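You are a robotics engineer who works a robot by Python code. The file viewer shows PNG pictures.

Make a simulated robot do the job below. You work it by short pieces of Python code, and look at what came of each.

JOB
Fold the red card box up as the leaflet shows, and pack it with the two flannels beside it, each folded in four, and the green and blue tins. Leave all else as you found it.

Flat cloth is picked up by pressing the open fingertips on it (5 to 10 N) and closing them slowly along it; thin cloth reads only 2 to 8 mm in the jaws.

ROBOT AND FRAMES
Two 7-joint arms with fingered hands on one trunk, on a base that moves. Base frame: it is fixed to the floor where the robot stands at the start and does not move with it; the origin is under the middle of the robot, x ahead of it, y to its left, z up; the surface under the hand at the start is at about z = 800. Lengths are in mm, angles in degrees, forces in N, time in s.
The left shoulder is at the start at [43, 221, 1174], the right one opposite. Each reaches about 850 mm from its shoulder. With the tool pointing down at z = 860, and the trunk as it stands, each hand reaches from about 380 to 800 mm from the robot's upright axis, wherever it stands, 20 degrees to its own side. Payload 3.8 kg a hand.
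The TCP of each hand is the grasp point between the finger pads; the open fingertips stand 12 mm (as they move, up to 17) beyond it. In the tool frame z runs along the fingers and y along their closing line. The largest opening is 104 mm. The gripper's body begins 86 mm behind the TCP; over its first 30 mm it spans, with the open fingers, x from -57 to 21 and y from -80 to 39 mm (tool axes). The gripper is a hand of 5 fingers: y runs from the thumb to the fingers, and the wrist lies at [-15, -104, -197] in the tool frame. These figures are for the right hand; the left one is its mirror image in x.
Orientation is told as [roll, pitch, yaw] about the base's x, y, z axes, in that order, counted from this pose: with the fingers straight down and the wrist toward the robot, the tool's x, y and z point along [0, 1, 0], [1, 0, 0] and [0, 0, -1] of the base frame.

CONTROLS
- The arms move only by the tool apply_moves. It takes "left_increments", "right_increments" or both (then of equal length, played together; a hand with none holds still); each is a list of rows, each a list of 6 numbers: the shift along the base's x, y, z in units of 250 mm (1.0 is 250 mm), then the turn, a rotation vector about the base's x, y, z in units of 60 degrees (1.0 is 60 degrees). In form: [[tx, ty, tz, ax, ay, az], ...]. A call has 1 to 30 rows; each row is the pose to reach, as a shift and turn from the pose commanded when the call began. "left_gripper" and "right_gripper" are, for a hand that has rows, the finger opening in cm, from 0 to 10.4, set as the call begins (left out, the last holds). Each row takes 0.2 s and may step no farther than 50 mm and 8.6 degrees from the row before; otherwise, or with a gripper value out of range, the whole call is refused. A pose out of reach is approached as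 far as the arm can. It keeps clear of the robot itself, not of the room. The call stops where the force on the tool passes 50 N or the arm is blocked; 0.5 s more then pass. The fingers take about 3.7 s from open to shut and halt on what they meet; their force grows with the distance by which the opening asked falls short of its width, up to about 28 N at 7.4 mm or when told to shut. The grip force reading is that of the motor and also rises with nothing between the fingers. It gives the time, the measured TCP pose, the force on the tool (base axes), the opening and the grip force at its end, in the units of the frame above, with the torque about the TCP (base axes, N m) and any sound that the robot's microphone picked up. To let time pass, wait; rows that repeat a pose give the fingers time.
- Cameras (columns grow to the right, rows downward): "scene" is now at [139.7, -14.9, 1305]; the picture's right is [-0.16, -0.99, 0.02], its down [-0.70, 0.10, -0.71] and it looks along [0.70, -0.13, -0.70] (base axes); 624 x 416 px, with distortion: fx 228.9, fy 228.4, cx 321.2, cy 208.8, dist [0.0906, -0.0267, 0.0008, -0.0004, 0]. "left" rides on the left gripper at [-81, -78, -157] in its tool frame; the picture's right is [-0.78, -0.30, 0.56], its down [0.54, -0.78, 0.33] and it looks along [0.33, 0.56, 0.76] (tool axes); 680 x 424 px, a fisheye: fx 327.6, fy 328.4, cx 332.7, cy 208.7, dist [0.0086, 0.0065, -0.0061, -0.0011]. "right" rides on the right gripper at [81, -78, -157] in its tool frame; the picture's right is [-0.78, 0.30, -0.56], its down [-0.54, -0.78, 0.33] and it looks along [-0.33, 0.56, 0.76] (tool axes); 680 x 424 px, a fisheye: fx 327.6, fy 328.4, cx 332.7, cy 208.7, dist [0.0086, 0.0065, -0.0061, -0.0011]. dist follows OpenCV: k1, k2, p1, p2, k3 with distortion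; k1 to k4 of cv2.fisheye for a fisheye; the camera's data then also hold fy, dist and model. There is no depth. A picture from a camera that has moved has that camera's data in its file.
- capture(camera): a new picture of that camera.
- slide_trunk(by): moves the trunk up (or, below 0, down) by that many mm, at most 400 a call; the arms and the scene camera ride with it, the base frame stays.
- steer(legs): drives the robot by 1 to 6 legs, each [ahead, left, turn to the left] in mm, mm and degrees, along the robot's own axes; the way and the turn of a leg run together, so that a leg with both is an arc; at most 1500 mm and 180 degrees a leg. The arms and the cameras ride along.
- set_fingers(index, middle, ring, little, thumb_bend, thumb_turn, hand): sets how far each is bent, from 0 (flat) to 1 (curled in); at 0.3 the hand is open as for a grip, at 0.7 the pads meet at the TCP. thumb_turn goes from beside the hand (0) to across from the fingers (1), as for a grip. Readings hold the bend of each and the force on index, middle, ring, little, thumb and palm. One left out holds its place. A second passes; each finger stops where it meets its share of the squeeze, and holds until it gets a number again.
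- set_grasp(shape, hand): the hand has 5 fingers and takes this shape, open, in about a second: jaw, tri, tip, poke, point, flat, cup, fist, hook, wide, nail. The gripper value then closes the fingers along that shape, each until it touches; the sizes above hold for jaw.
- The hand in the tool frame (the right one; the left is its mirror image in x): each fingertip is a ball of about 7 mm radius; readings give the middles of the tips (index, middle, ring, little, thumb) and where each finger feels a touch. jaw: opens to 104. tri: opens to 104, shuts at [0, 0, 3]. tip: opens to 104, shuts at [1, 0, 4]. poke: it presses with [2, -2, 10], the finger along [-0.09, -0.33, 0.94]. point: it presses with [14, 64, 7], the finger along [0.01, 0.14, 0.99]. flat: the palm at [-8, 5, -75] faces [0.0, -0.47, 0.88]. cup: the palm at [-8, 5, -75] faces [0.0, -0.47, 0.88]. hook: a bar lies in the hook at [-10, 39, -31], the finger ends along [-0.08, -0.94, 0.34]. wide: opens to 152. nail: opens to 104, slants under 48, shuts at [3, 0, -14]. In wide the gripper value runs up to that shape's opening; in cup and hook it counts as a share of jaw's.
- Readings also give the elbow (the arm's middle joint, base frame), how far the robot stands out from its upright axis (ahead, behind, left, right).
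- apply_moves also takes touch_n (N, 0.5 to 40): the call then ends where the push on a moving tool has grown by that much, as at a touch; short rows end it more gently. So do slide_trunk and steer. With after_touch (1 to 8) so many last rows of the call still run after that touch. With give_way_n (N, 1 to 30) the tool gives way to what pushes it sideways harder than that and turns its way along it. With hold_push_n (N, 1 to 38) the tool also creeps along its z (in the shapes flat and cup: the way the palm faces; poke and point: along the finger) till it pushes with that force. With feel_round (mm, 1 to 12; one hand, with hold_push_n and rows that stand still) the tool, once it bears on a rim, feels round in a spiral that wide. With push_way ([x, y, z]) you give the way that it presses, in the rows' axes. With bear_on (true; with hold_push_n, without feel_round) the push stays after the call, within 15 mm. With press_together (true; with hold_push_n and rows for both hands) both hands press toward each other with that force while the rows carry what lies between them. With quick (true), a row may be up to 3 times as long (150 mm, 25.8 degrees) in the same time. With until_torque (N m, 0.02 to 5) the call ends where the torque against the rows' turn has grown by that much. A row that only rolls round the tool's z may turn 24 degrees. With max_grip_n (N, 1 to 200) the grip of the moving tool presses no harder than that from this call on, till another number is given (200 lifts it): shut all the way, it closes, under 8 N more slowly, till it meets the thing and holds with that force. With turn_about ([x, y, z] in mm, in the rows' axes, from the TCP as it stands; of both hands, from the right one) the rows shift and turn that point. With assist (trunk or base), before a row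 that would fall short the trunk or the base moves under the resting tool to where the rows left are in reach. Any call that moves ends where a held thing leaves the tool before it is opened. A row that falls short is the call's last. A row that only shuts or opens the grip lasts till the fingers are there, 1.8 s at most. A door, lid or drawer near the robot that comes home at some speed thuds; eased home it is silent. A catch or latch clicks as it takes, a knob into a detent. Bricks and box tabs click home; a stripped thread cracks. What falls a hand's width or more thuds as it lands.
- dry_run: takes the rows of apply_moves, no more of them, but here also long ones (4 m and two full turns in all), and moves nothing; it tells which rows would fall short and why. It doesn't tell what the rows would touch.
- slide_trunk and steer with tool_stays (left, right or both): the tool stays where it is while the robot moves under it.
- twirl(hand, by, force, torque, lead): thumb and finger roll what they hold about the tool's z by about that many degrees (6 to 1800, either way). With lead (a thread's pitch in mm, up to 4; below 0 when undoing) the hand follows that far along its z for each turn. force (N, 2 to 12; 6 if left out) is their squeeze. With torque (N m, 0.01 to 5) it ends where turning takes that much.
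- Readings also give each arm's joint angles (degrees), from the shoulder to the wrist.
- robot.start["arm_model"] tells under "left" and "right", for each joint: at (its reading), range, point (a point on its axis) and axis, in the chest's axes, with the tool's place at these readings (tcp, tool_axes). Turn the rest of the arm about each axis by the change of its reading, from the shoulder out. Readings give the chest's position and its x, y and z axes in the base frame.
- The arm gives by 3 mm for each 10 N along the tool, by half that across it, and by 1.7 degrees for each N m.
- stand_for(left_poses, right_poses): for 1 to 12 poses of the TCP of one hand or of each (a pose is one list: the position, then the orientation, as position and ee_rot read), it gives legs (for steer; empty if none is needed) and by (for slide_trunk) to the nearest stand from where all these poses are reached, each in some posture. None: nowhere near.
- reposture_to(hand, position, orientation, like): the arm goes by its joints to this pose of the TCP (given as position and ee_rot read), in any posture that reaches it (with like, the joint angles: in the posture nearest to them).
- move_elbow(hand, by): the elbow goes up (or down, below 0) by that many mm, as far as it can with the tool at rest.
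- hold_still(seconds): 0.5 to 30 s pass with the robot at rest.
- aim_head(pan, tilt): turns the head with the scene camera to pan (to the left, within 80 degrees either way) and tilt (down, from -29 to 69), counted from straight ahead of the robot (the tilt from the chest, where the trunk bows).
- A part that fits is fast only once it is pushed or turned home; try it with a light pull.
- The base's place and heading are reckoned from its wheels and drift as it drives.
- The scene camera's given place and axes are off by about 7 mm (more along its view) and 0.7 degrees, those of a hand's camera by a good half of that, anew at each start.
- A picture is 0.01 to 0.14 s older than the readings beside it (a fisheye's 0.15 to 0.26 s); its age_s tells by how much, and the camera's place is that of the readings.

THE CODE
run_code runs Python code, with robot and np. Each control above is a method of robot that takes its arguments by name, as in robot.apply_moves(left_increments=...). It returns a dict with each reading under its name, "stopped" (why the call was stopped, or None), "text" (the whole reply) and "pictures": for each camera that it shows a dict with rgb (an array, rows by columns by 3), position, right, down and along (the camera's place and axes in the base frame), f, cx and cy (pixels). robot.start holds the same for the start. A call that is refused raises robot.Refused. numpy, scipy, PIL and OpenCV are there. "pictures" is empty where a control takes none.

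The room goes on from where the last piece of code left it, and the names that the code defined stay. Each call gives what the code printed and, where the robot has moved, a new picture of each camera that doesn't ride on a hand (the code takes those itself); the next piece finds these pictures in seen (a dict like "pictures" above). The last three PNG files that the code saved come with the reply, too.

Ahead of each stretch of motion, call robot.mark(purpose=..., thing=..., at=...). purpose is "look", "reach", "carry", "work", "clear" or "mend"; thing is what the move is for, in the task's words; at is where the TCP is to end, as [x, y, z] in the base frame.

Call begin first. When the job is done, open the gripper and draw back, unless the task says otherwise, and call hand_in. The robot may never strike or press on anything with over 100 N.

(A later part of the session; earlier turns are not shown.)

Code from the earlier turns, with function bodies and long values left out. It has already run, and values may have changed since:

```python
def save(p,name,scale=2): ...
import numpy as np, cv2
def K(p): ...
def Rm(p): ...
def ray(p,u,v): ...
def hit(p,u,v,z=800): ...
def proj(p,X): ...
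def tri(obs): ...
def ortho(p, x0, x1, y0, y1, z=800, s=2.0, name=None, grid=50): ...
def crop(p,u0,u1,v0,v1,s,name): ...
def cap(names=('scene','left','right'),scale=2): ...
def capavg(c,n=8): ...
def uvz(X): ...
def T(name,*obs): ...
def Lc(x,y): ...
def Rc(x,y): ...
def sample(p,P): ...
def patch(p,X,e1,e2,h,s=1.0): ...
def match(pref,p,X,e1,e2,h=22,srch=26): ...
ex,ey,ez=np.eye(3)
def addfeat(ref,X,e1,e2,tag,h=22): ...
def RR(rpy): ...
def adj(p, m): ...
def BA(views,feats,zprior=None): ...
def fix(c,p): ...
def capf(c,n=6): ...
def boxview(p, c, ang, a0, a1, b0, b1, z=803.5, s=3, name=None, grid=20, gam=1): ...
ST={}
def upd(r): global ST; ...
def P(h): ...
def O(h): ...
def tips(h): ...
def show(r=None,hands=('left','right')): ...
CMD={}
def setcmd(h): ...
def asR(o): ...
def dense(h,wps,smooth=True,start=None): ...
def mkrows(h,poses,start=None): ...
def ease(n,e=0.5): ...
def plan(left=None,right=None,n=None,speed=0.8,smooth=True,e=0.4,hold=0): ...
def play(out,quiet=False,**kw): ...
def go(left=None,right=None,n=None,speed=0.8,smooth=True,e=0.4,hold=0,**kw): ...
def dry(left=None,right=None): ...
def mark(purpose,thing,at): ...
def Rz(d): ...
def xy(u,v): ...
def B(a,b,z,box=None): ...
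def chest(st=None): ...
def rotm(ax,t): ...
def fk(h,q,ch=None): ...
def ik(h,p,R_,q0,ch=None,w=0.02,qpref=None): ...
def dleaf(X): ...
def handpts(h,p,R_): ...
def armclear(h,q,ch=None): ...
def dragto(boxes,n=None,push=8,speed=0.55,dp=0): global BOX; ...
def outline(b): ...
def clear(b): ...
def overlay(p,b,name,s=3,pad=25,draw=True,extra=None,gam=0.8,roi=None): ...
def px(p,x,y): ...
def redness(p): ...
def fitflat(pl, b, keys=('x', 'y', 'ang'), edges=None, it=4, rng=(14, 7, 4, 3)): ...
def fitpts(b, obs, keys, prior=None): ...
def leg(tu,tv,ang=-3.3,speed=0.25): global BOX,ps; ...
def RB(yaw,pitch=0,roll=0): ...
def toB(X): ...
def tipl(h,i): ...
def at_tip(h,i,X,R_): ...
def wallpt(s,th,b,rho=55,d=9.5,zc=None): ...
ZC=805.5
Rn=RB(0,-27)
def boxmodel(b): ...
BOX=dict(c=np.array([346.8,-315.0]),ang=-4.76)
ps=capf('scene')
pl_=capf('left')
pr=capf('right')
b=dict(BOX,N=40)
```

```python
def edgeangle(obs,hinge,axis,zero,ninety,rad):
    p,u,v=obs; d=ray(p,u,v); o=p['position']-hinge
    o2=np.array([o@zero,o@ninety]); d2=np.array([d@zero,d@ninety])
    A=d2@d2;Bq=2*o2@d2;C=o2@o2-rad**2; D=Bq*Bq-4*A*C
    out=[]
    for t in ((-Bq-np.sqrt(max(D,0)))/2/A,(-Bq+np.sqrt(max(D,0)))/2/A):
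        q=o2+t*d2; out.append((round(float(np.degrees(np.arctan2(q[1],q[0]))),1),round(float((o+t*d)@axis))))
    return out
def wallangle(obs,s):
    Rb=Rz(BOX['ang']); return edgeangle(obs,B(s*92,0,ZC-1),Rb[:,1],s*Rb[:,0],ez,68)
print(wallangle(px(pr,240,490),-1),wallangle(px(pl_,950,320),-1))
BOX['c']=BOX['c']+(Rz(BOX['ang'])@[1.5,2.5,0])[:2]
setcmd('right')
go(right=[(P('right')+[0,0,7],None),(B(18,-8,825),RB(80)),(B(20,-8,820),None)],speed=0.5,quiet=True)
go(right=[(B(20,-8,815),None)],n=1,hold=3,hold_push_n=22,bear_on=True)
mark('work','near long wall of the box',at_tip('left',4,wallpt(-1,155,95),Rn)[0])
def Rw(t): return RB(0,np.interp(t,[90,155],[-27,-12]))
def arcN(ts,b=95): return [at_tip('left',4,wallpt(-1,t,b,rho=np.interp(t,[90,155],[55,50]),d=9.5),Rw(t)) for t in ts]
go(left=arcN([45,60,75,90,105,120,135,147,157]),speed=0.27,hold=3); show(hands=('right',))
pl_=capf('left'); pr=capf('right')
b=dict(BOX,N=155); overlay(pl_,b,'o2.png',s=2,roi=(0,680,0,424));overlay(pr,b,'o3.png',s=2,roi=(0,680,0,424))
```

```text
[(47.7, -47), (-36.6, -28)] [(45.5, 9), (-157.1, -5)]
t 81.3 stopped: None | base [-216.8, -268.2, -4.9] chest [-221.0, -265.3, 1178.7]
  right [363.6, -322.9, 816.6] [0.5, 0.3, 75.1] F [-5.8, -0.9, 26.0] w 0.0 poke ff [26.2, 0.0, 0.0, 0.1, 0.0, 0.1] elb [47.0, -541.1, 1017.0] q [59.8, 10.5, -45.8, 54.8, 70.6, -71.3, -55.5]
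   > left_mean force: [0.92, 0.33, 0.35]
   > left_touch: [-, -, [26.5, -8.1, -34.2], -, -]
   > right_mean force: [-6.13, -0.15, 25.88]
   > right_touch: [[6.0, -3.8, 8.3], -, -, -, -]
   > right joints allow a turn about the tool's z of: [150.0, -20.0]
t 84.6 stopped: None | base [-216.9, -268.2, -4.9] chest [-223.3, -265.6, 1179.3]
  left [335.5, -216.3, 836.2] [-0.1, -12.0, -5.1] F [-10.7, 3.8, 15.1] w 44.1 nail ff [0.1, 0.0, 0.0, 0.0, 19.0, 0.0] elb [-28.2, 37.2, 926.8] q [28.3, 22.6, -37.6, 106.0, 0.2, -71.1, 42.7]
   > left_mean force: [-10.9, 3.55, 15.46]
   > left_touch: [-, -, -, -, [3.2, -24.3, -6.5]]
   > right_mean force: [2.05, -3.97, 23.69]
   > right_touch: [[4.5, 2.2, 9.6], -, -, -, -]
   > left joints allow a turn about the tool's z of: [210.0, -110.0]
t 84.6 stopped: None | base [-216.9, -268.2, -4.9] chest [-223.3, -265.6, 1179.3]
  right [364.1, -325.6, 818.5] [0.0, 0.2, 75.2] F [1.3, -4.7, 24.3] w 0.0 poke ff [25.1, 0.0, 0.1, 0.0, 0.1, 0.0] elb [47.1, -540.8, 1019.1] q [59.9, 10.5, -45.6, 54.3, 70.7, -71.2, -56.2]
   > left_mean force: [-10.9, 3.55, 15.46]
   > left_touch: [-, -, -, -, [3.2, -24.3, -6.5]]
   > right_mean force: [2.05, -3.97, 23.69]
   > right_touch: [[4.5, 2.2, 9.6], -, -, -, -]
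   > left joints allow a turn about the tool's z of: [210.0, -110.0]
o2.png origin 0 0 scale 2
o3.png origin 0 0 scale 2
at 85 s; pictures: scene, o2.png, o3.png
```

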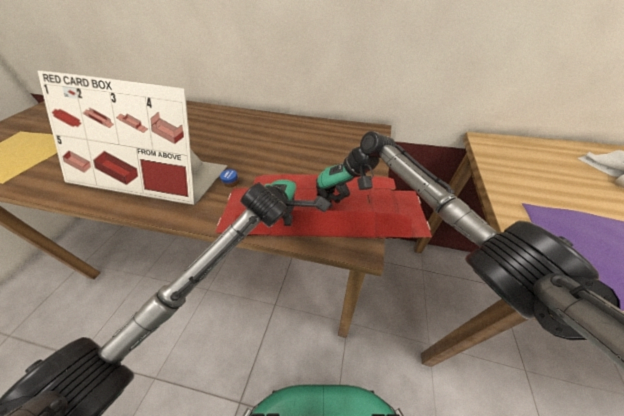

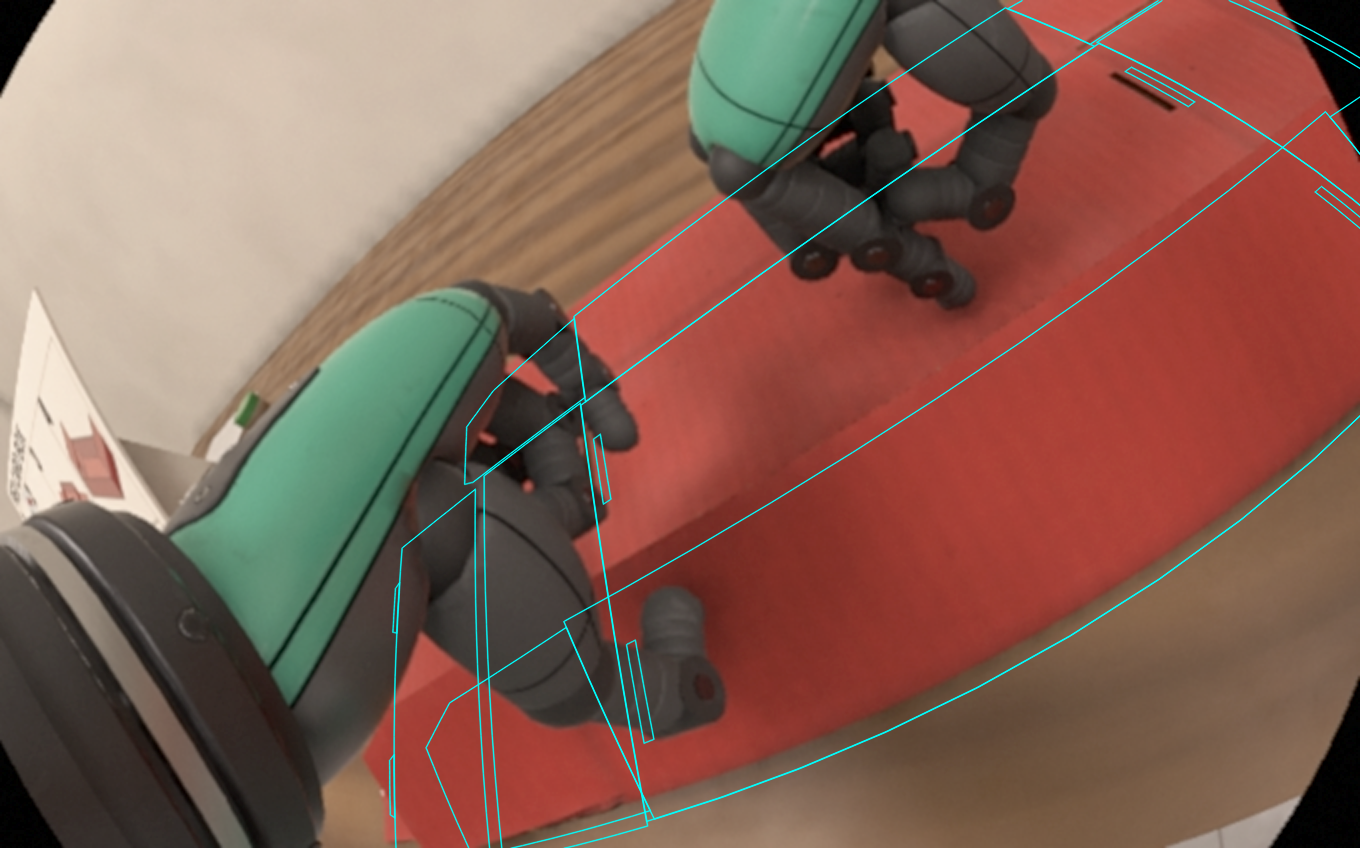

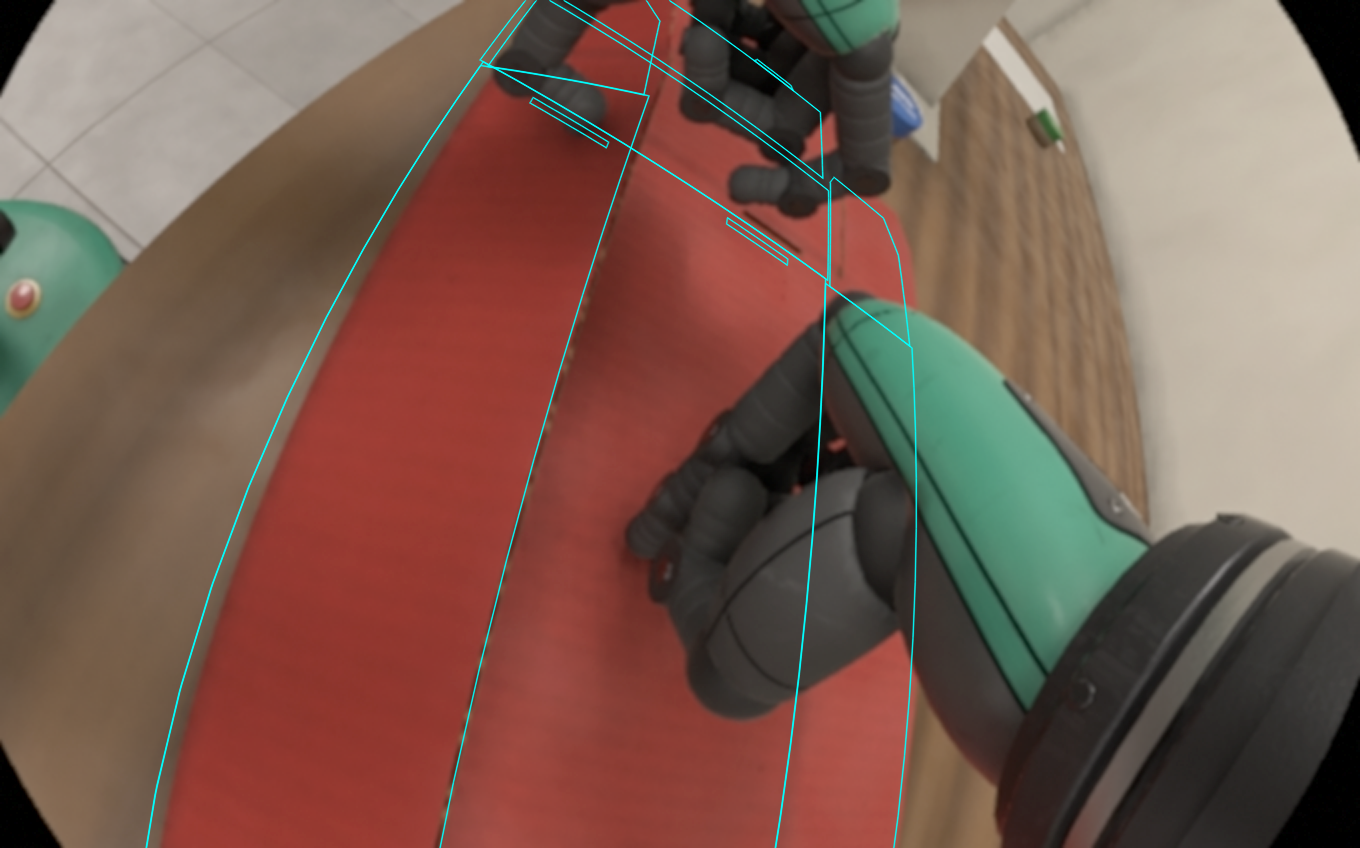

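```python
prA=pr; plA=pl_
go(left=arcN([147,135,120,105,90,75,58]),speed=0.3,hold=1)
pl_=capf('left'); pr=capf('right'); ps=capf('scene')
b=dict(BOX,N=70); overlay(pl_,b,'o2.png',s=2,roi=(0,680,0,424));overlay(pr,b,'o3.png',s=2,roi=(0,680,0,424))
```

```text
t 86.9 stopped: None | base [-216.9, -268.2, -4.9] chest [-221.7, -266.2, 1178.8]
  left [263.1, -209.3, 839.3] [0.2, -27.4, -4.5] F [0.0, 0.8, 2.5] w 44.8 nail ff [0.0, 0.0, 2.6, 0.0, 0.1, 0.0] elb [-113.0, 79.1, 914.0] q [9.7, 30.3, -40.8, 123.3, -25.9, -63.0, 57.3]
   > left_touch: [-, -, [26.3, -5.7, -33.3], -, -]
   > right_touch: [[5.5, 3.9, 10.0], -, -, -, -]
   > left joints allow a turn about the tool's z of: [300.0, -80.0]
o2.png origin 0 0 scale 2
o3.png origin 0 0 scale 2
at 87 s; pictures: scene, o2.png, o3.png
```

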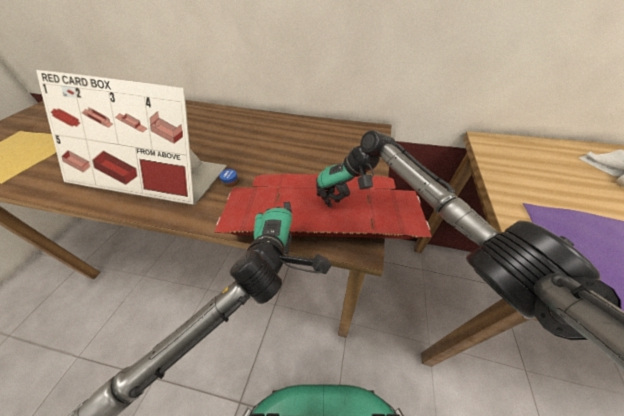

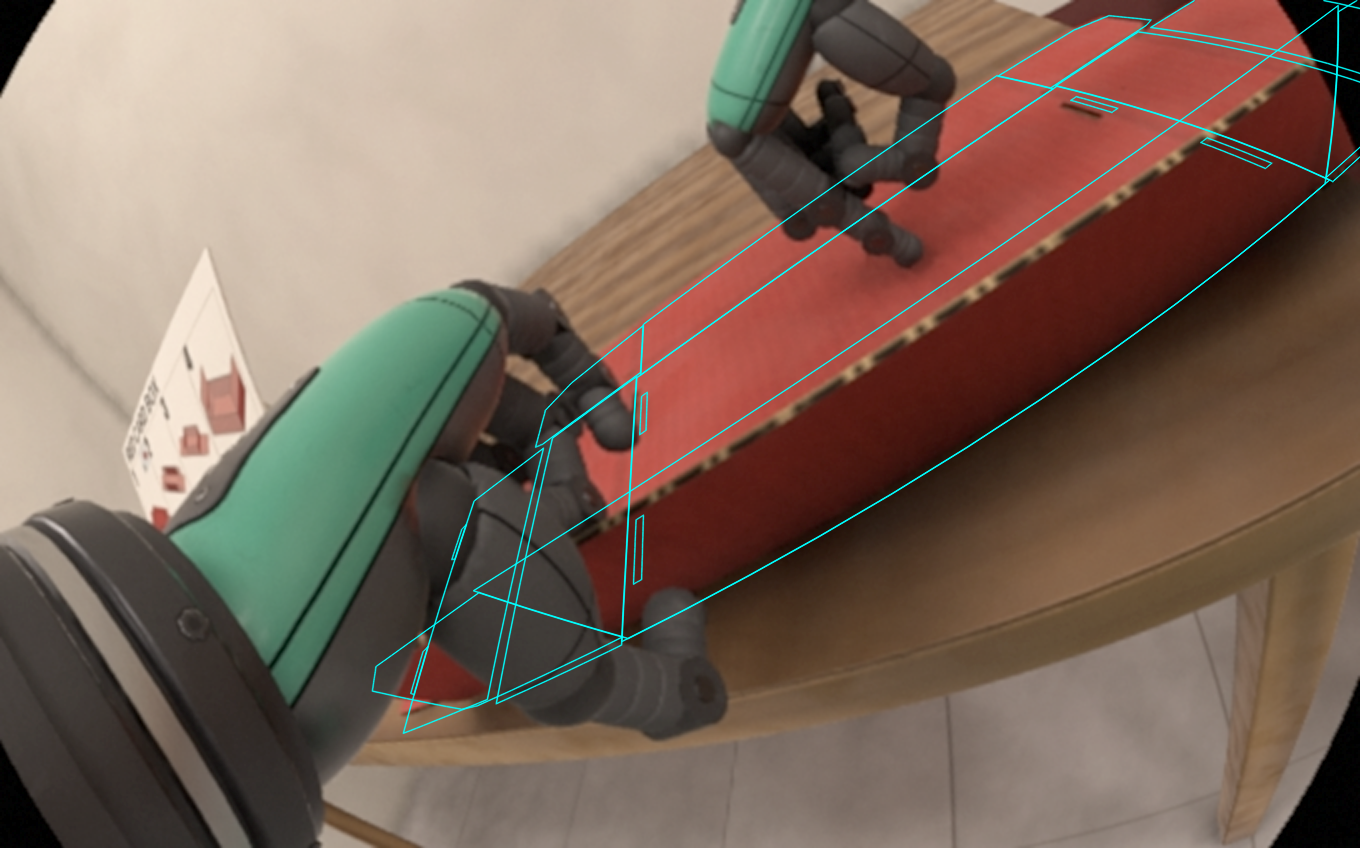

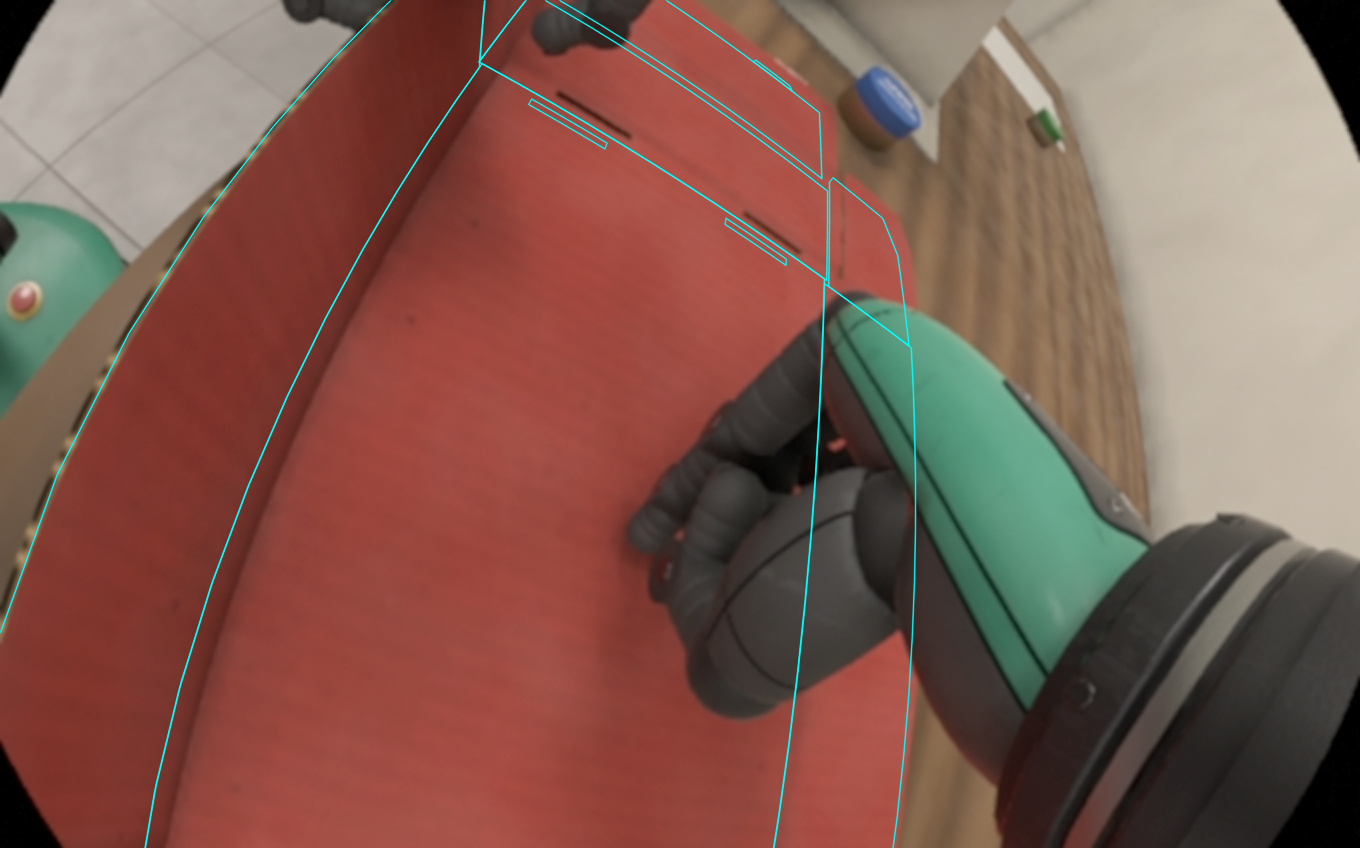

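```python
mark('reach','far long wall of the box',B(160,100,830))
Rf=RB(0,15)
wl=[(P('left')+(B(-3,0,45)-B(0,0,0)),None),(B(-20,112,915),RB(0,-12)),(B(120,112,880),RB(0,8)),at_tip('left',0,B(188,108,830),Rf)]
dry(left=wl)
go(left=wl,speed=0.6)
pl_=capf('left'); pr=capf('right'); ps=capf('scene')
b=dict(BOX,N=70); overlay(ps,b,'o1.png',s=5); overlay(pl_,b,'o2.png',s=2,roi=(0,680,0,424));overlay(pr,b,'o3.png',s=2,roi=(0,680,0,424))
```

```text
dry: left hand would fall short: row 4 (row 4: the arm is stretched; short by 36.0 mm and 4.0 degrees; the last pose is in reach with the trunk moved by -200.0 mm; with assist the robot looks for a place from which the rows are in reach)
left fingertips at the last pose, as now bent (base frame): [[547.0, -218.0, 827.0], [525.0, -206.0, 868.0], [525.0, -190.0, 877.0], [527.0, -179.0, 883.0], [489.0, -214.0, 844.0]]
t 90.5 stopped: None | base [-216.8, -268.2, -4.9] chest [-220.5, -265.8, 1178.7]
  left [495.6, -210.8, 856.3] [-0.2, 11.6, -4.8] F [-0.7, 0.0, 0.3] w 44.8 nail ff [0.0, 0.0, 0.0, 0.0, 0.0, 0.0] elb [121.0, -112.0, 1118.1] q [80.1, -5.5, -26.2, 13.5, 18.4, -61.2, 12.6]
   > left hand out of reach, approached as far as the arm can: row 11 (row 11: the arm is stretched; short by 18.0 mm and 2.0 degrees)
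   > right_touch: [[5.3, 6.0, 11.0], -, -, -, -]
   > left joints allow a turn about the tool's z of: [0.0, 0.0]
o1.png origin 190 149 scale 5
o2.png origin 0 0 scale 2
o3.png origin 0 0 scale 2
at 91 s; pictures: scene, o1.png, o2.png, o3.png
```

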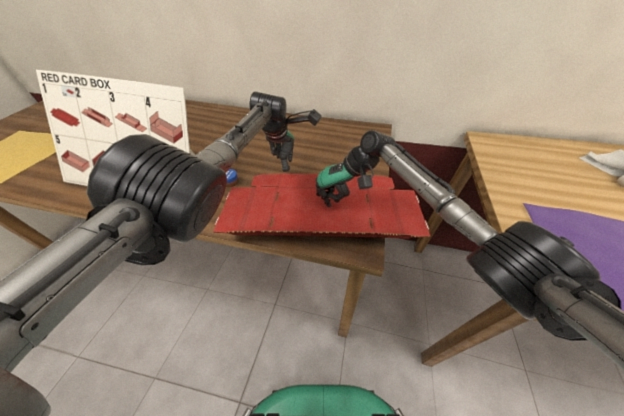

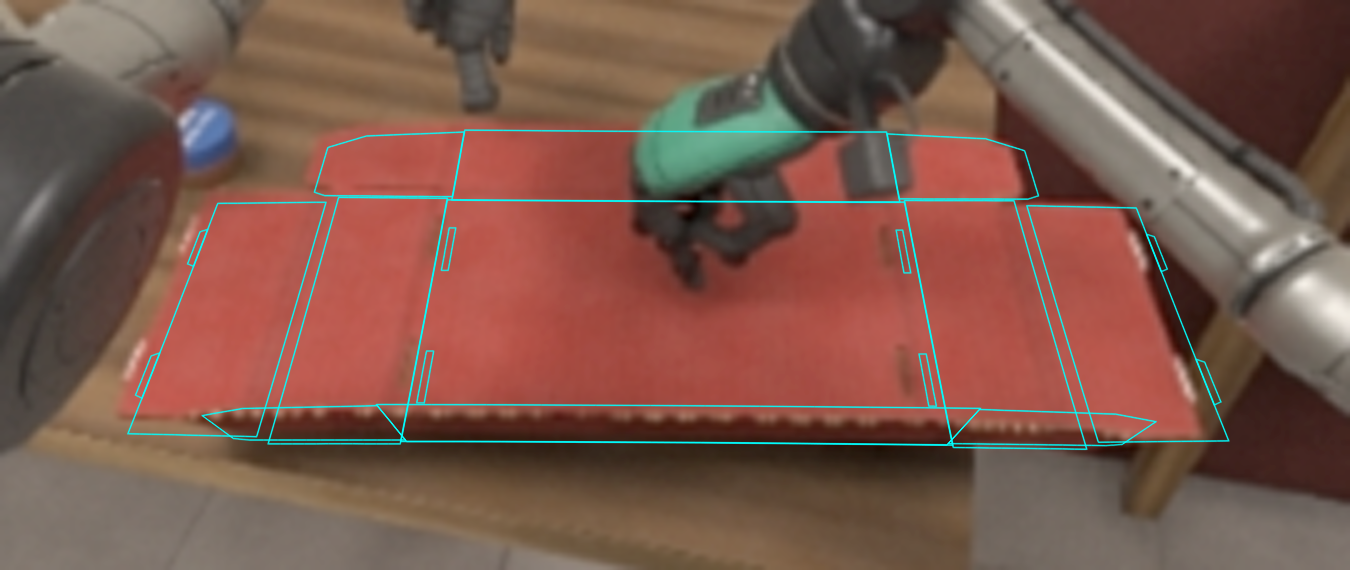

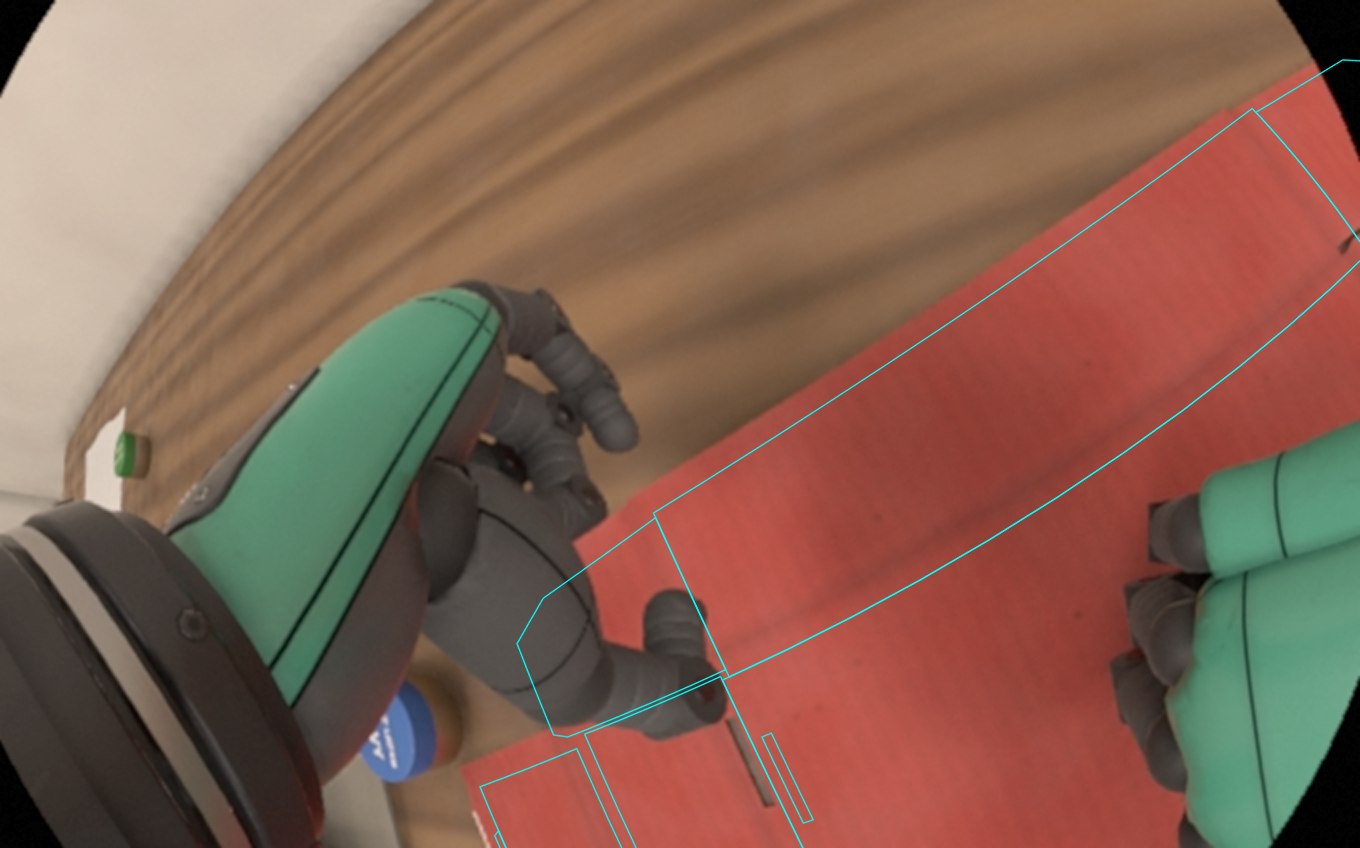

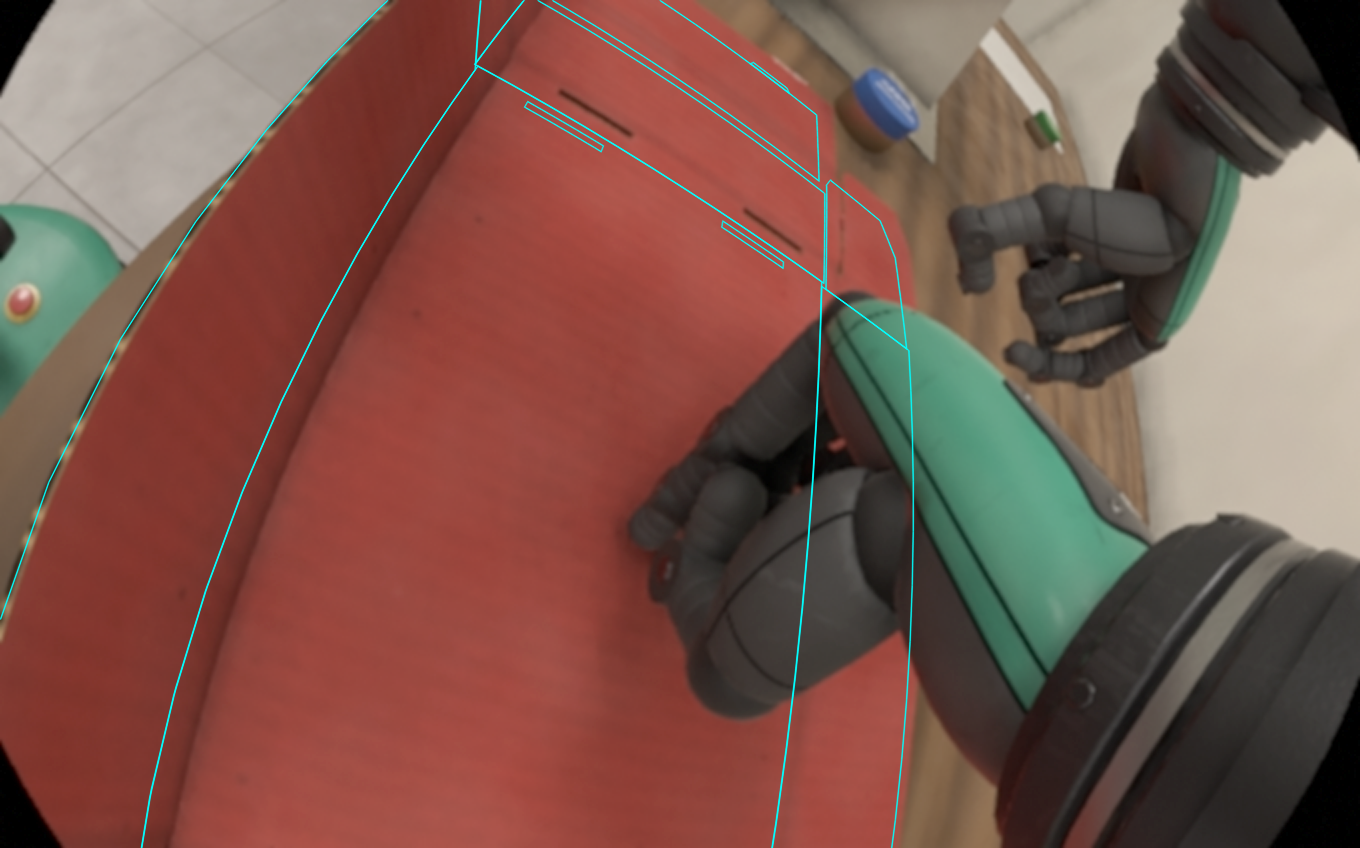

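```python
br=fitpts(BOX,[(('slotL-1',2),px(pr,559,91)),(('slotL-1',3),px(pr,633,133)),(('slotL1',3),px(pr,744,209)),(('slotL1',2),px(pr,801,248))],['x','y','ang'])
bl=fitpts(BOX,[(('slotL1',1),px(pl_,735,716)),(('slotL1',0),px(pl_,775,803)),(('F',1),px(pl_,630,497)),(('F',2),px(pl_,1231,107))],['x','y','ang'])
bs=fitpts(BOX,[(('IL',2),px(ps,118,415)),(('IR',2),px(ps,1203,437)),(('IL',1),px(ps,212,188)),(('FL',3),px(ps,320,135))],['x','y','ang'])
keep=BOX; BOX=br
print('rest',wallangle(px(pr,130,335),-1),wallangle(px(pr,40,515),-1))
prA['_o']=(0,0,2); print('max',wallangle(px(prA,503,575),-1),wallangle(px(prA,570,352),-1))
BOX=dict(c=(br['c']+bl['c']+bs['c'])/3,ang=(br['ang']+bl['ang']+bs['ang'])/3); print(BOX,clear(BOX))
crop(pr,460,640,70,210,7,'o1.png')
```

```text
{'x': np.float64(359.0), 'y': np.float64(-296.5), 'ang': np.float64(-5.2)} res [ 0.9 -0.  -0.5  0.7 -0.3 -0.5 -0.4  0.1]
{'x': np.float64(357.3), 'y': np.float64(-302.4), 'ang': np.float64(-6.0)} res [ 0.5 -0.2  0.3 -0.1 -1.4  0.2  0.5  0. ]
{'x': np.float64(356.9), 'y': np.float64(-304.5), 'ang': np.float64(-5.8)} res [-0.6 -0.4  0.5 -0.2 -0.2  0.2  0.3  0. ]
rest [(61.3, -53), (-19.0, -25)] [(61.1, -87), (-18.7, -83)]
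max [(133.7, -64), (-169.4, -50)] [(134.9, -10), (-171.1, 29)]
{'c': array([ 357.72, -301.14]), 'ang': np.float64(-5.661277810482862)} [-2, 114]
at 91 s; pictures: o1.png
```

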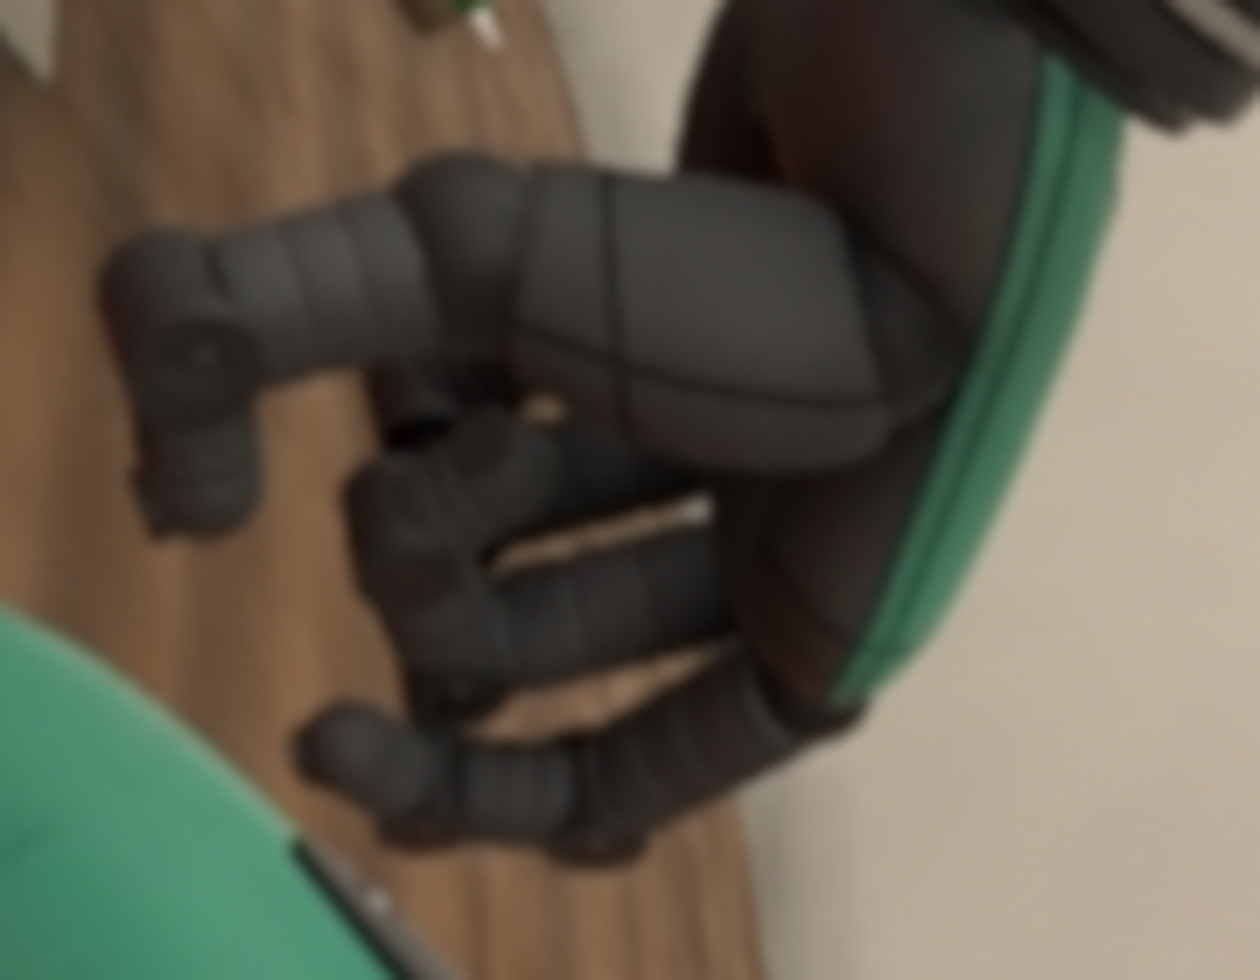

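```python
def ok(left=None,right=None):
    good=True
    for h,w_ in(('left',left),('right',right)):
        if w_:
            r=dry(**{h:w_[-30:]}) if False else None
            ps_=[];Rl=CMD[h][1]
            for p,o in w_:
                Rl=Rl if o is None else asR(o); ps_.append((p,Rl))
            if len(ps_)>30: ps_=[ps_[i] for i in np.linspace(0,len(ps_)-1,30).round().astype(int)]
            t=robot.dry_run(**{h+'_increments':mkrows(h,ps_)})['text']
            if 'every row is in reach' not in t: print('DRY',t); good=False
    return good
def sgo(left=None,right=None,**kw):
    assert ok(left,right),'dry run failed'
    return go(left=left,right=right,**kw)
BOX=dict(c=np.array([357.3,-303.0]),ang=-5.8,N=61)
setcmd('right'); setcmd('left')
mark('reach','far long wall of the box',B(160,100,815))
go(right=[(P('right')+[0,0,8],None),(B(-15,-8,830),RB(80))],speed=0.5,quiet=True)
r=upd(robot.steer(legs=[[80,0,0]],tool_stays='both')); show(r); setcmd('right'); setcmd('left')
ps=capf('scene'); pl_=capf('left'); pr=capf('right')
overlay(ps,BOX,'o1.png',s=4); overlay(pl_,BOX,'o2.png',s=2,roi=(0,680,0,424))
```

```text
t 94.8 stopped: None | base [-139.7, -275.5, -4.7] chest [-137.0, -271.3, 1178.8]
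  left [499.8, -209.8, 853.6] [-0.1, 11.6, -4.7] F [-0.8, 0.0, 0.4] w 44.8 nail ff [0.0, 0.0, 0.1, 0.1, 0.0, 0.1] elb [157.2, -32.9, 1002.0] q [55.1, 11.0, -34.0, 68.4, 21.8, -83.2, 26.2]
  right [341.8, -309.0, 818.4] [0.4, 0.9, 74.2] F [1.2, 0.9, 7.2] w 0.0 poke ff [7.2, 0.0, 0.0, 0.1, 0.1, 0.0] elb [67.1, -603.0, 970.9] q [45.2, 22.9, -47.5, 90.5, 63.8, -72.2, -35.5]
   > right_touch: [[5.0, 3.6, 10.0], -, -, -, -]
o1.png origin 175 164 scale 4
o2.png origin 0 0 scale 2
at 95 s; pictures: scene, o1.png, o2.png
```

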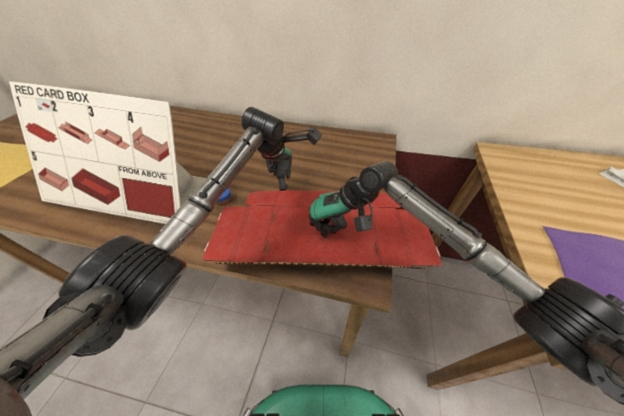

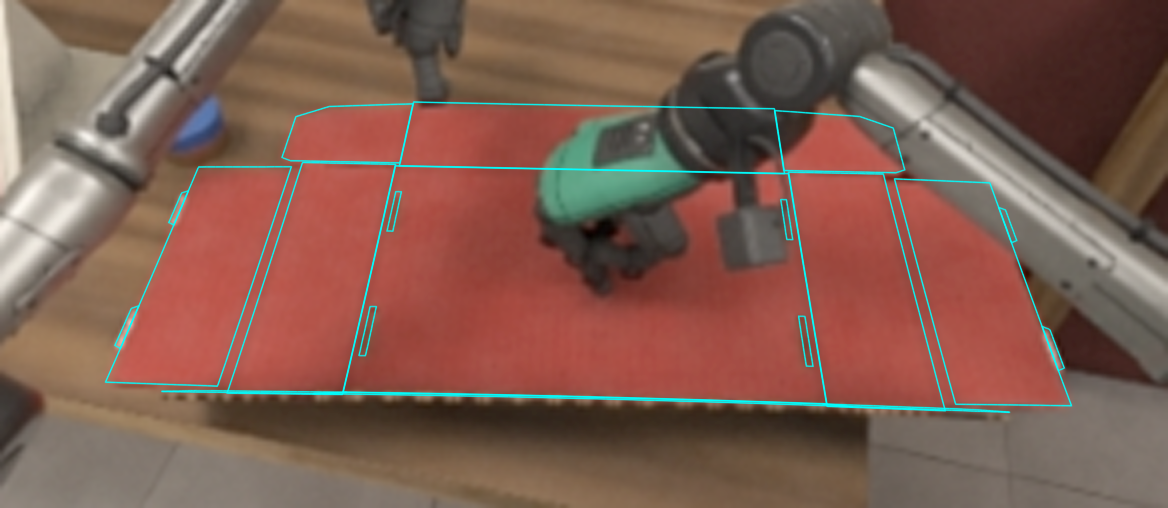

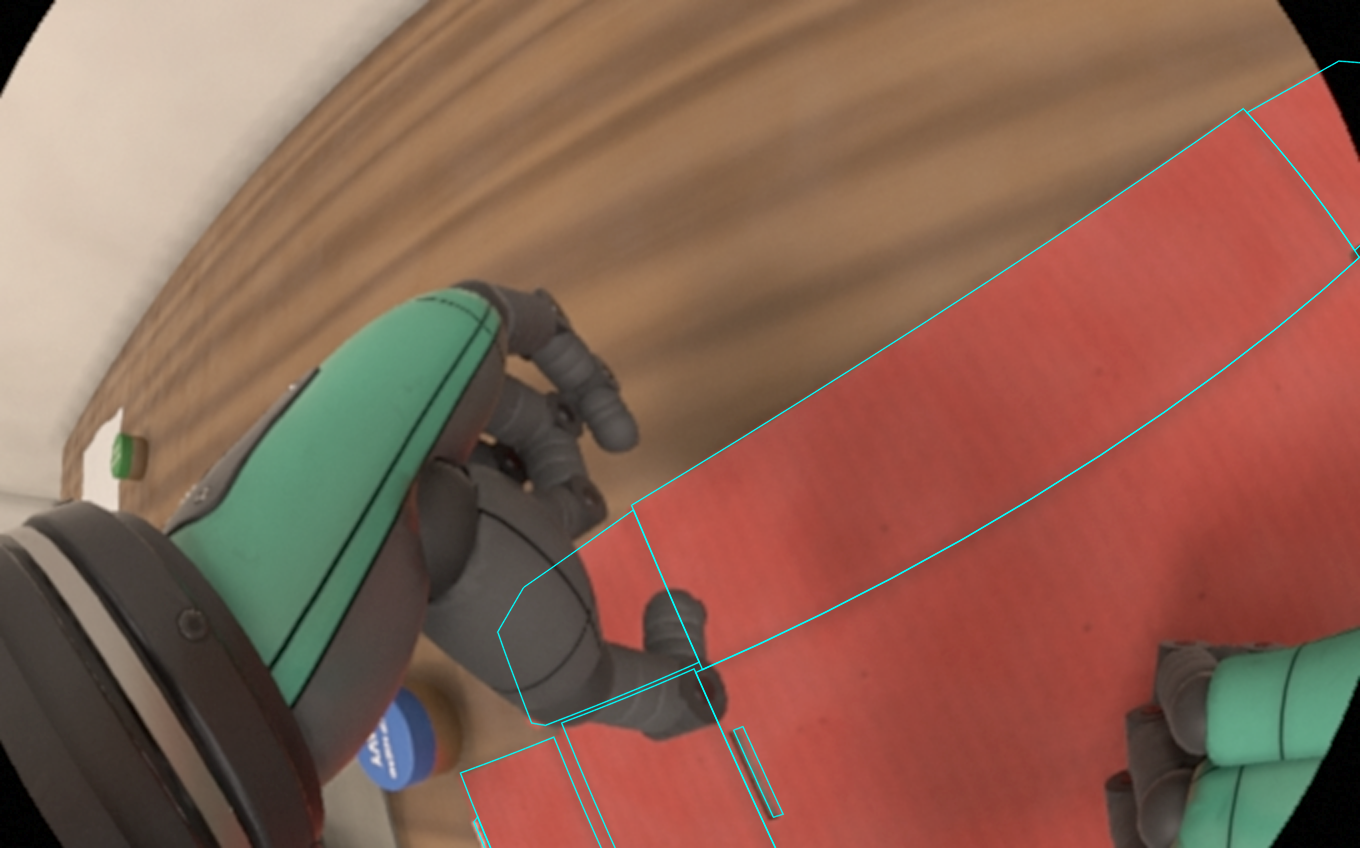

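```python
go(right=[(P('right')+[0,0,-5],None)],n=1,hold=3,hold_push_n=30,bear_on=True)
print(toB(tips('right'))[0])
Rf=RB(0,12)
sgo(left=[at_tip('left',0,B(174,100,820),Rf)],speed=0.5,quiet=True)
go(left=[at_tip('left',0,B(174,100,809),Rf)],n=2,hold=4,hold_push_n=3,push_way=[0,0,-1])
print(ST['left_fingertips'],toB(tips('left')))
pl_=capf('left'); pr=capf('right'); overlay(pl_,BOX,'o2.png',s=4,roi=(200,480,140,400)); save(pr,'right.png')
```

```text
t 95.8 stopped: None | base [-139.7, -275.4, -4.7] chest [-139.6, -270.6, 1179.1]
  right [342.7, -307.4, 818.0] [0.1, -0.2, 74.4] F [-0.2, 3.7, 30.1] w 0.0 poke ff [31.3, 0.0, 0.1, 0.1, 0.0, 0.0] elb [64.8, -603.0, 970.0] q [44.8, 22.9, -47.1, 89.9, 64.5, -71.1, -36.8]
   > left_mean force: [-0.58, 0.1, 0.34]
   > right_mean force: [-0.35, 3.1, 25.46]
   > right_touch: [[5.4, 1.0, 9.4], -, -, -, -]
   > right joints allow a turn about the tool's z of: [140.0, -110.0]
[-17.6  -9.  815.9]
t 98.9 stopped: None | base [-139.7, -275.4, -4.7] chest [-139.8, -270.9, 1179.0]
  left [508.9, -216.1, 802.4] [-0.2, 11.7, -5.8] F [-0.2, -0.3, 3.7] w 44.5 nail ff [3.3, 0.1, 0.1, 0.0, 0.0, 0.0] elb [156.1, -49.0, 1000.3] q [55.0, 7.9, -35.1, 57.8, 20.8, -73.9, 23.9]
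   > left_mean force: [-0.25, -0.04, 2.93]
   > left_touch: [[-3.6, 34.3, -8.4], -, -, -, -]
   > right_mean force: [-0.84, 2.28, 31.42]
   > right_touch: [[4.9, 1.6, 10.1], -, -, -, -]
   > left joints allow a turn about the tool's z of: [50.0, -50.0]
[[-1.7, 28.9, -13.8], [8.9, -4.1, -47.7], [24.5, -7.0, -54.9], [37.3, -7.9, -62.6], [-1.2, -30.9, -15.7]] [[173.1 100.1 810.1]
 [147.7 110.8 849.9]
 [146.3 126.5 857.5]
 [147.  139.3 865.2]
 [115.  100.6 824. ]]
o2.png origin 200 140 scale 4
at 99 s; pictures: scene, o2.png, right.png
```

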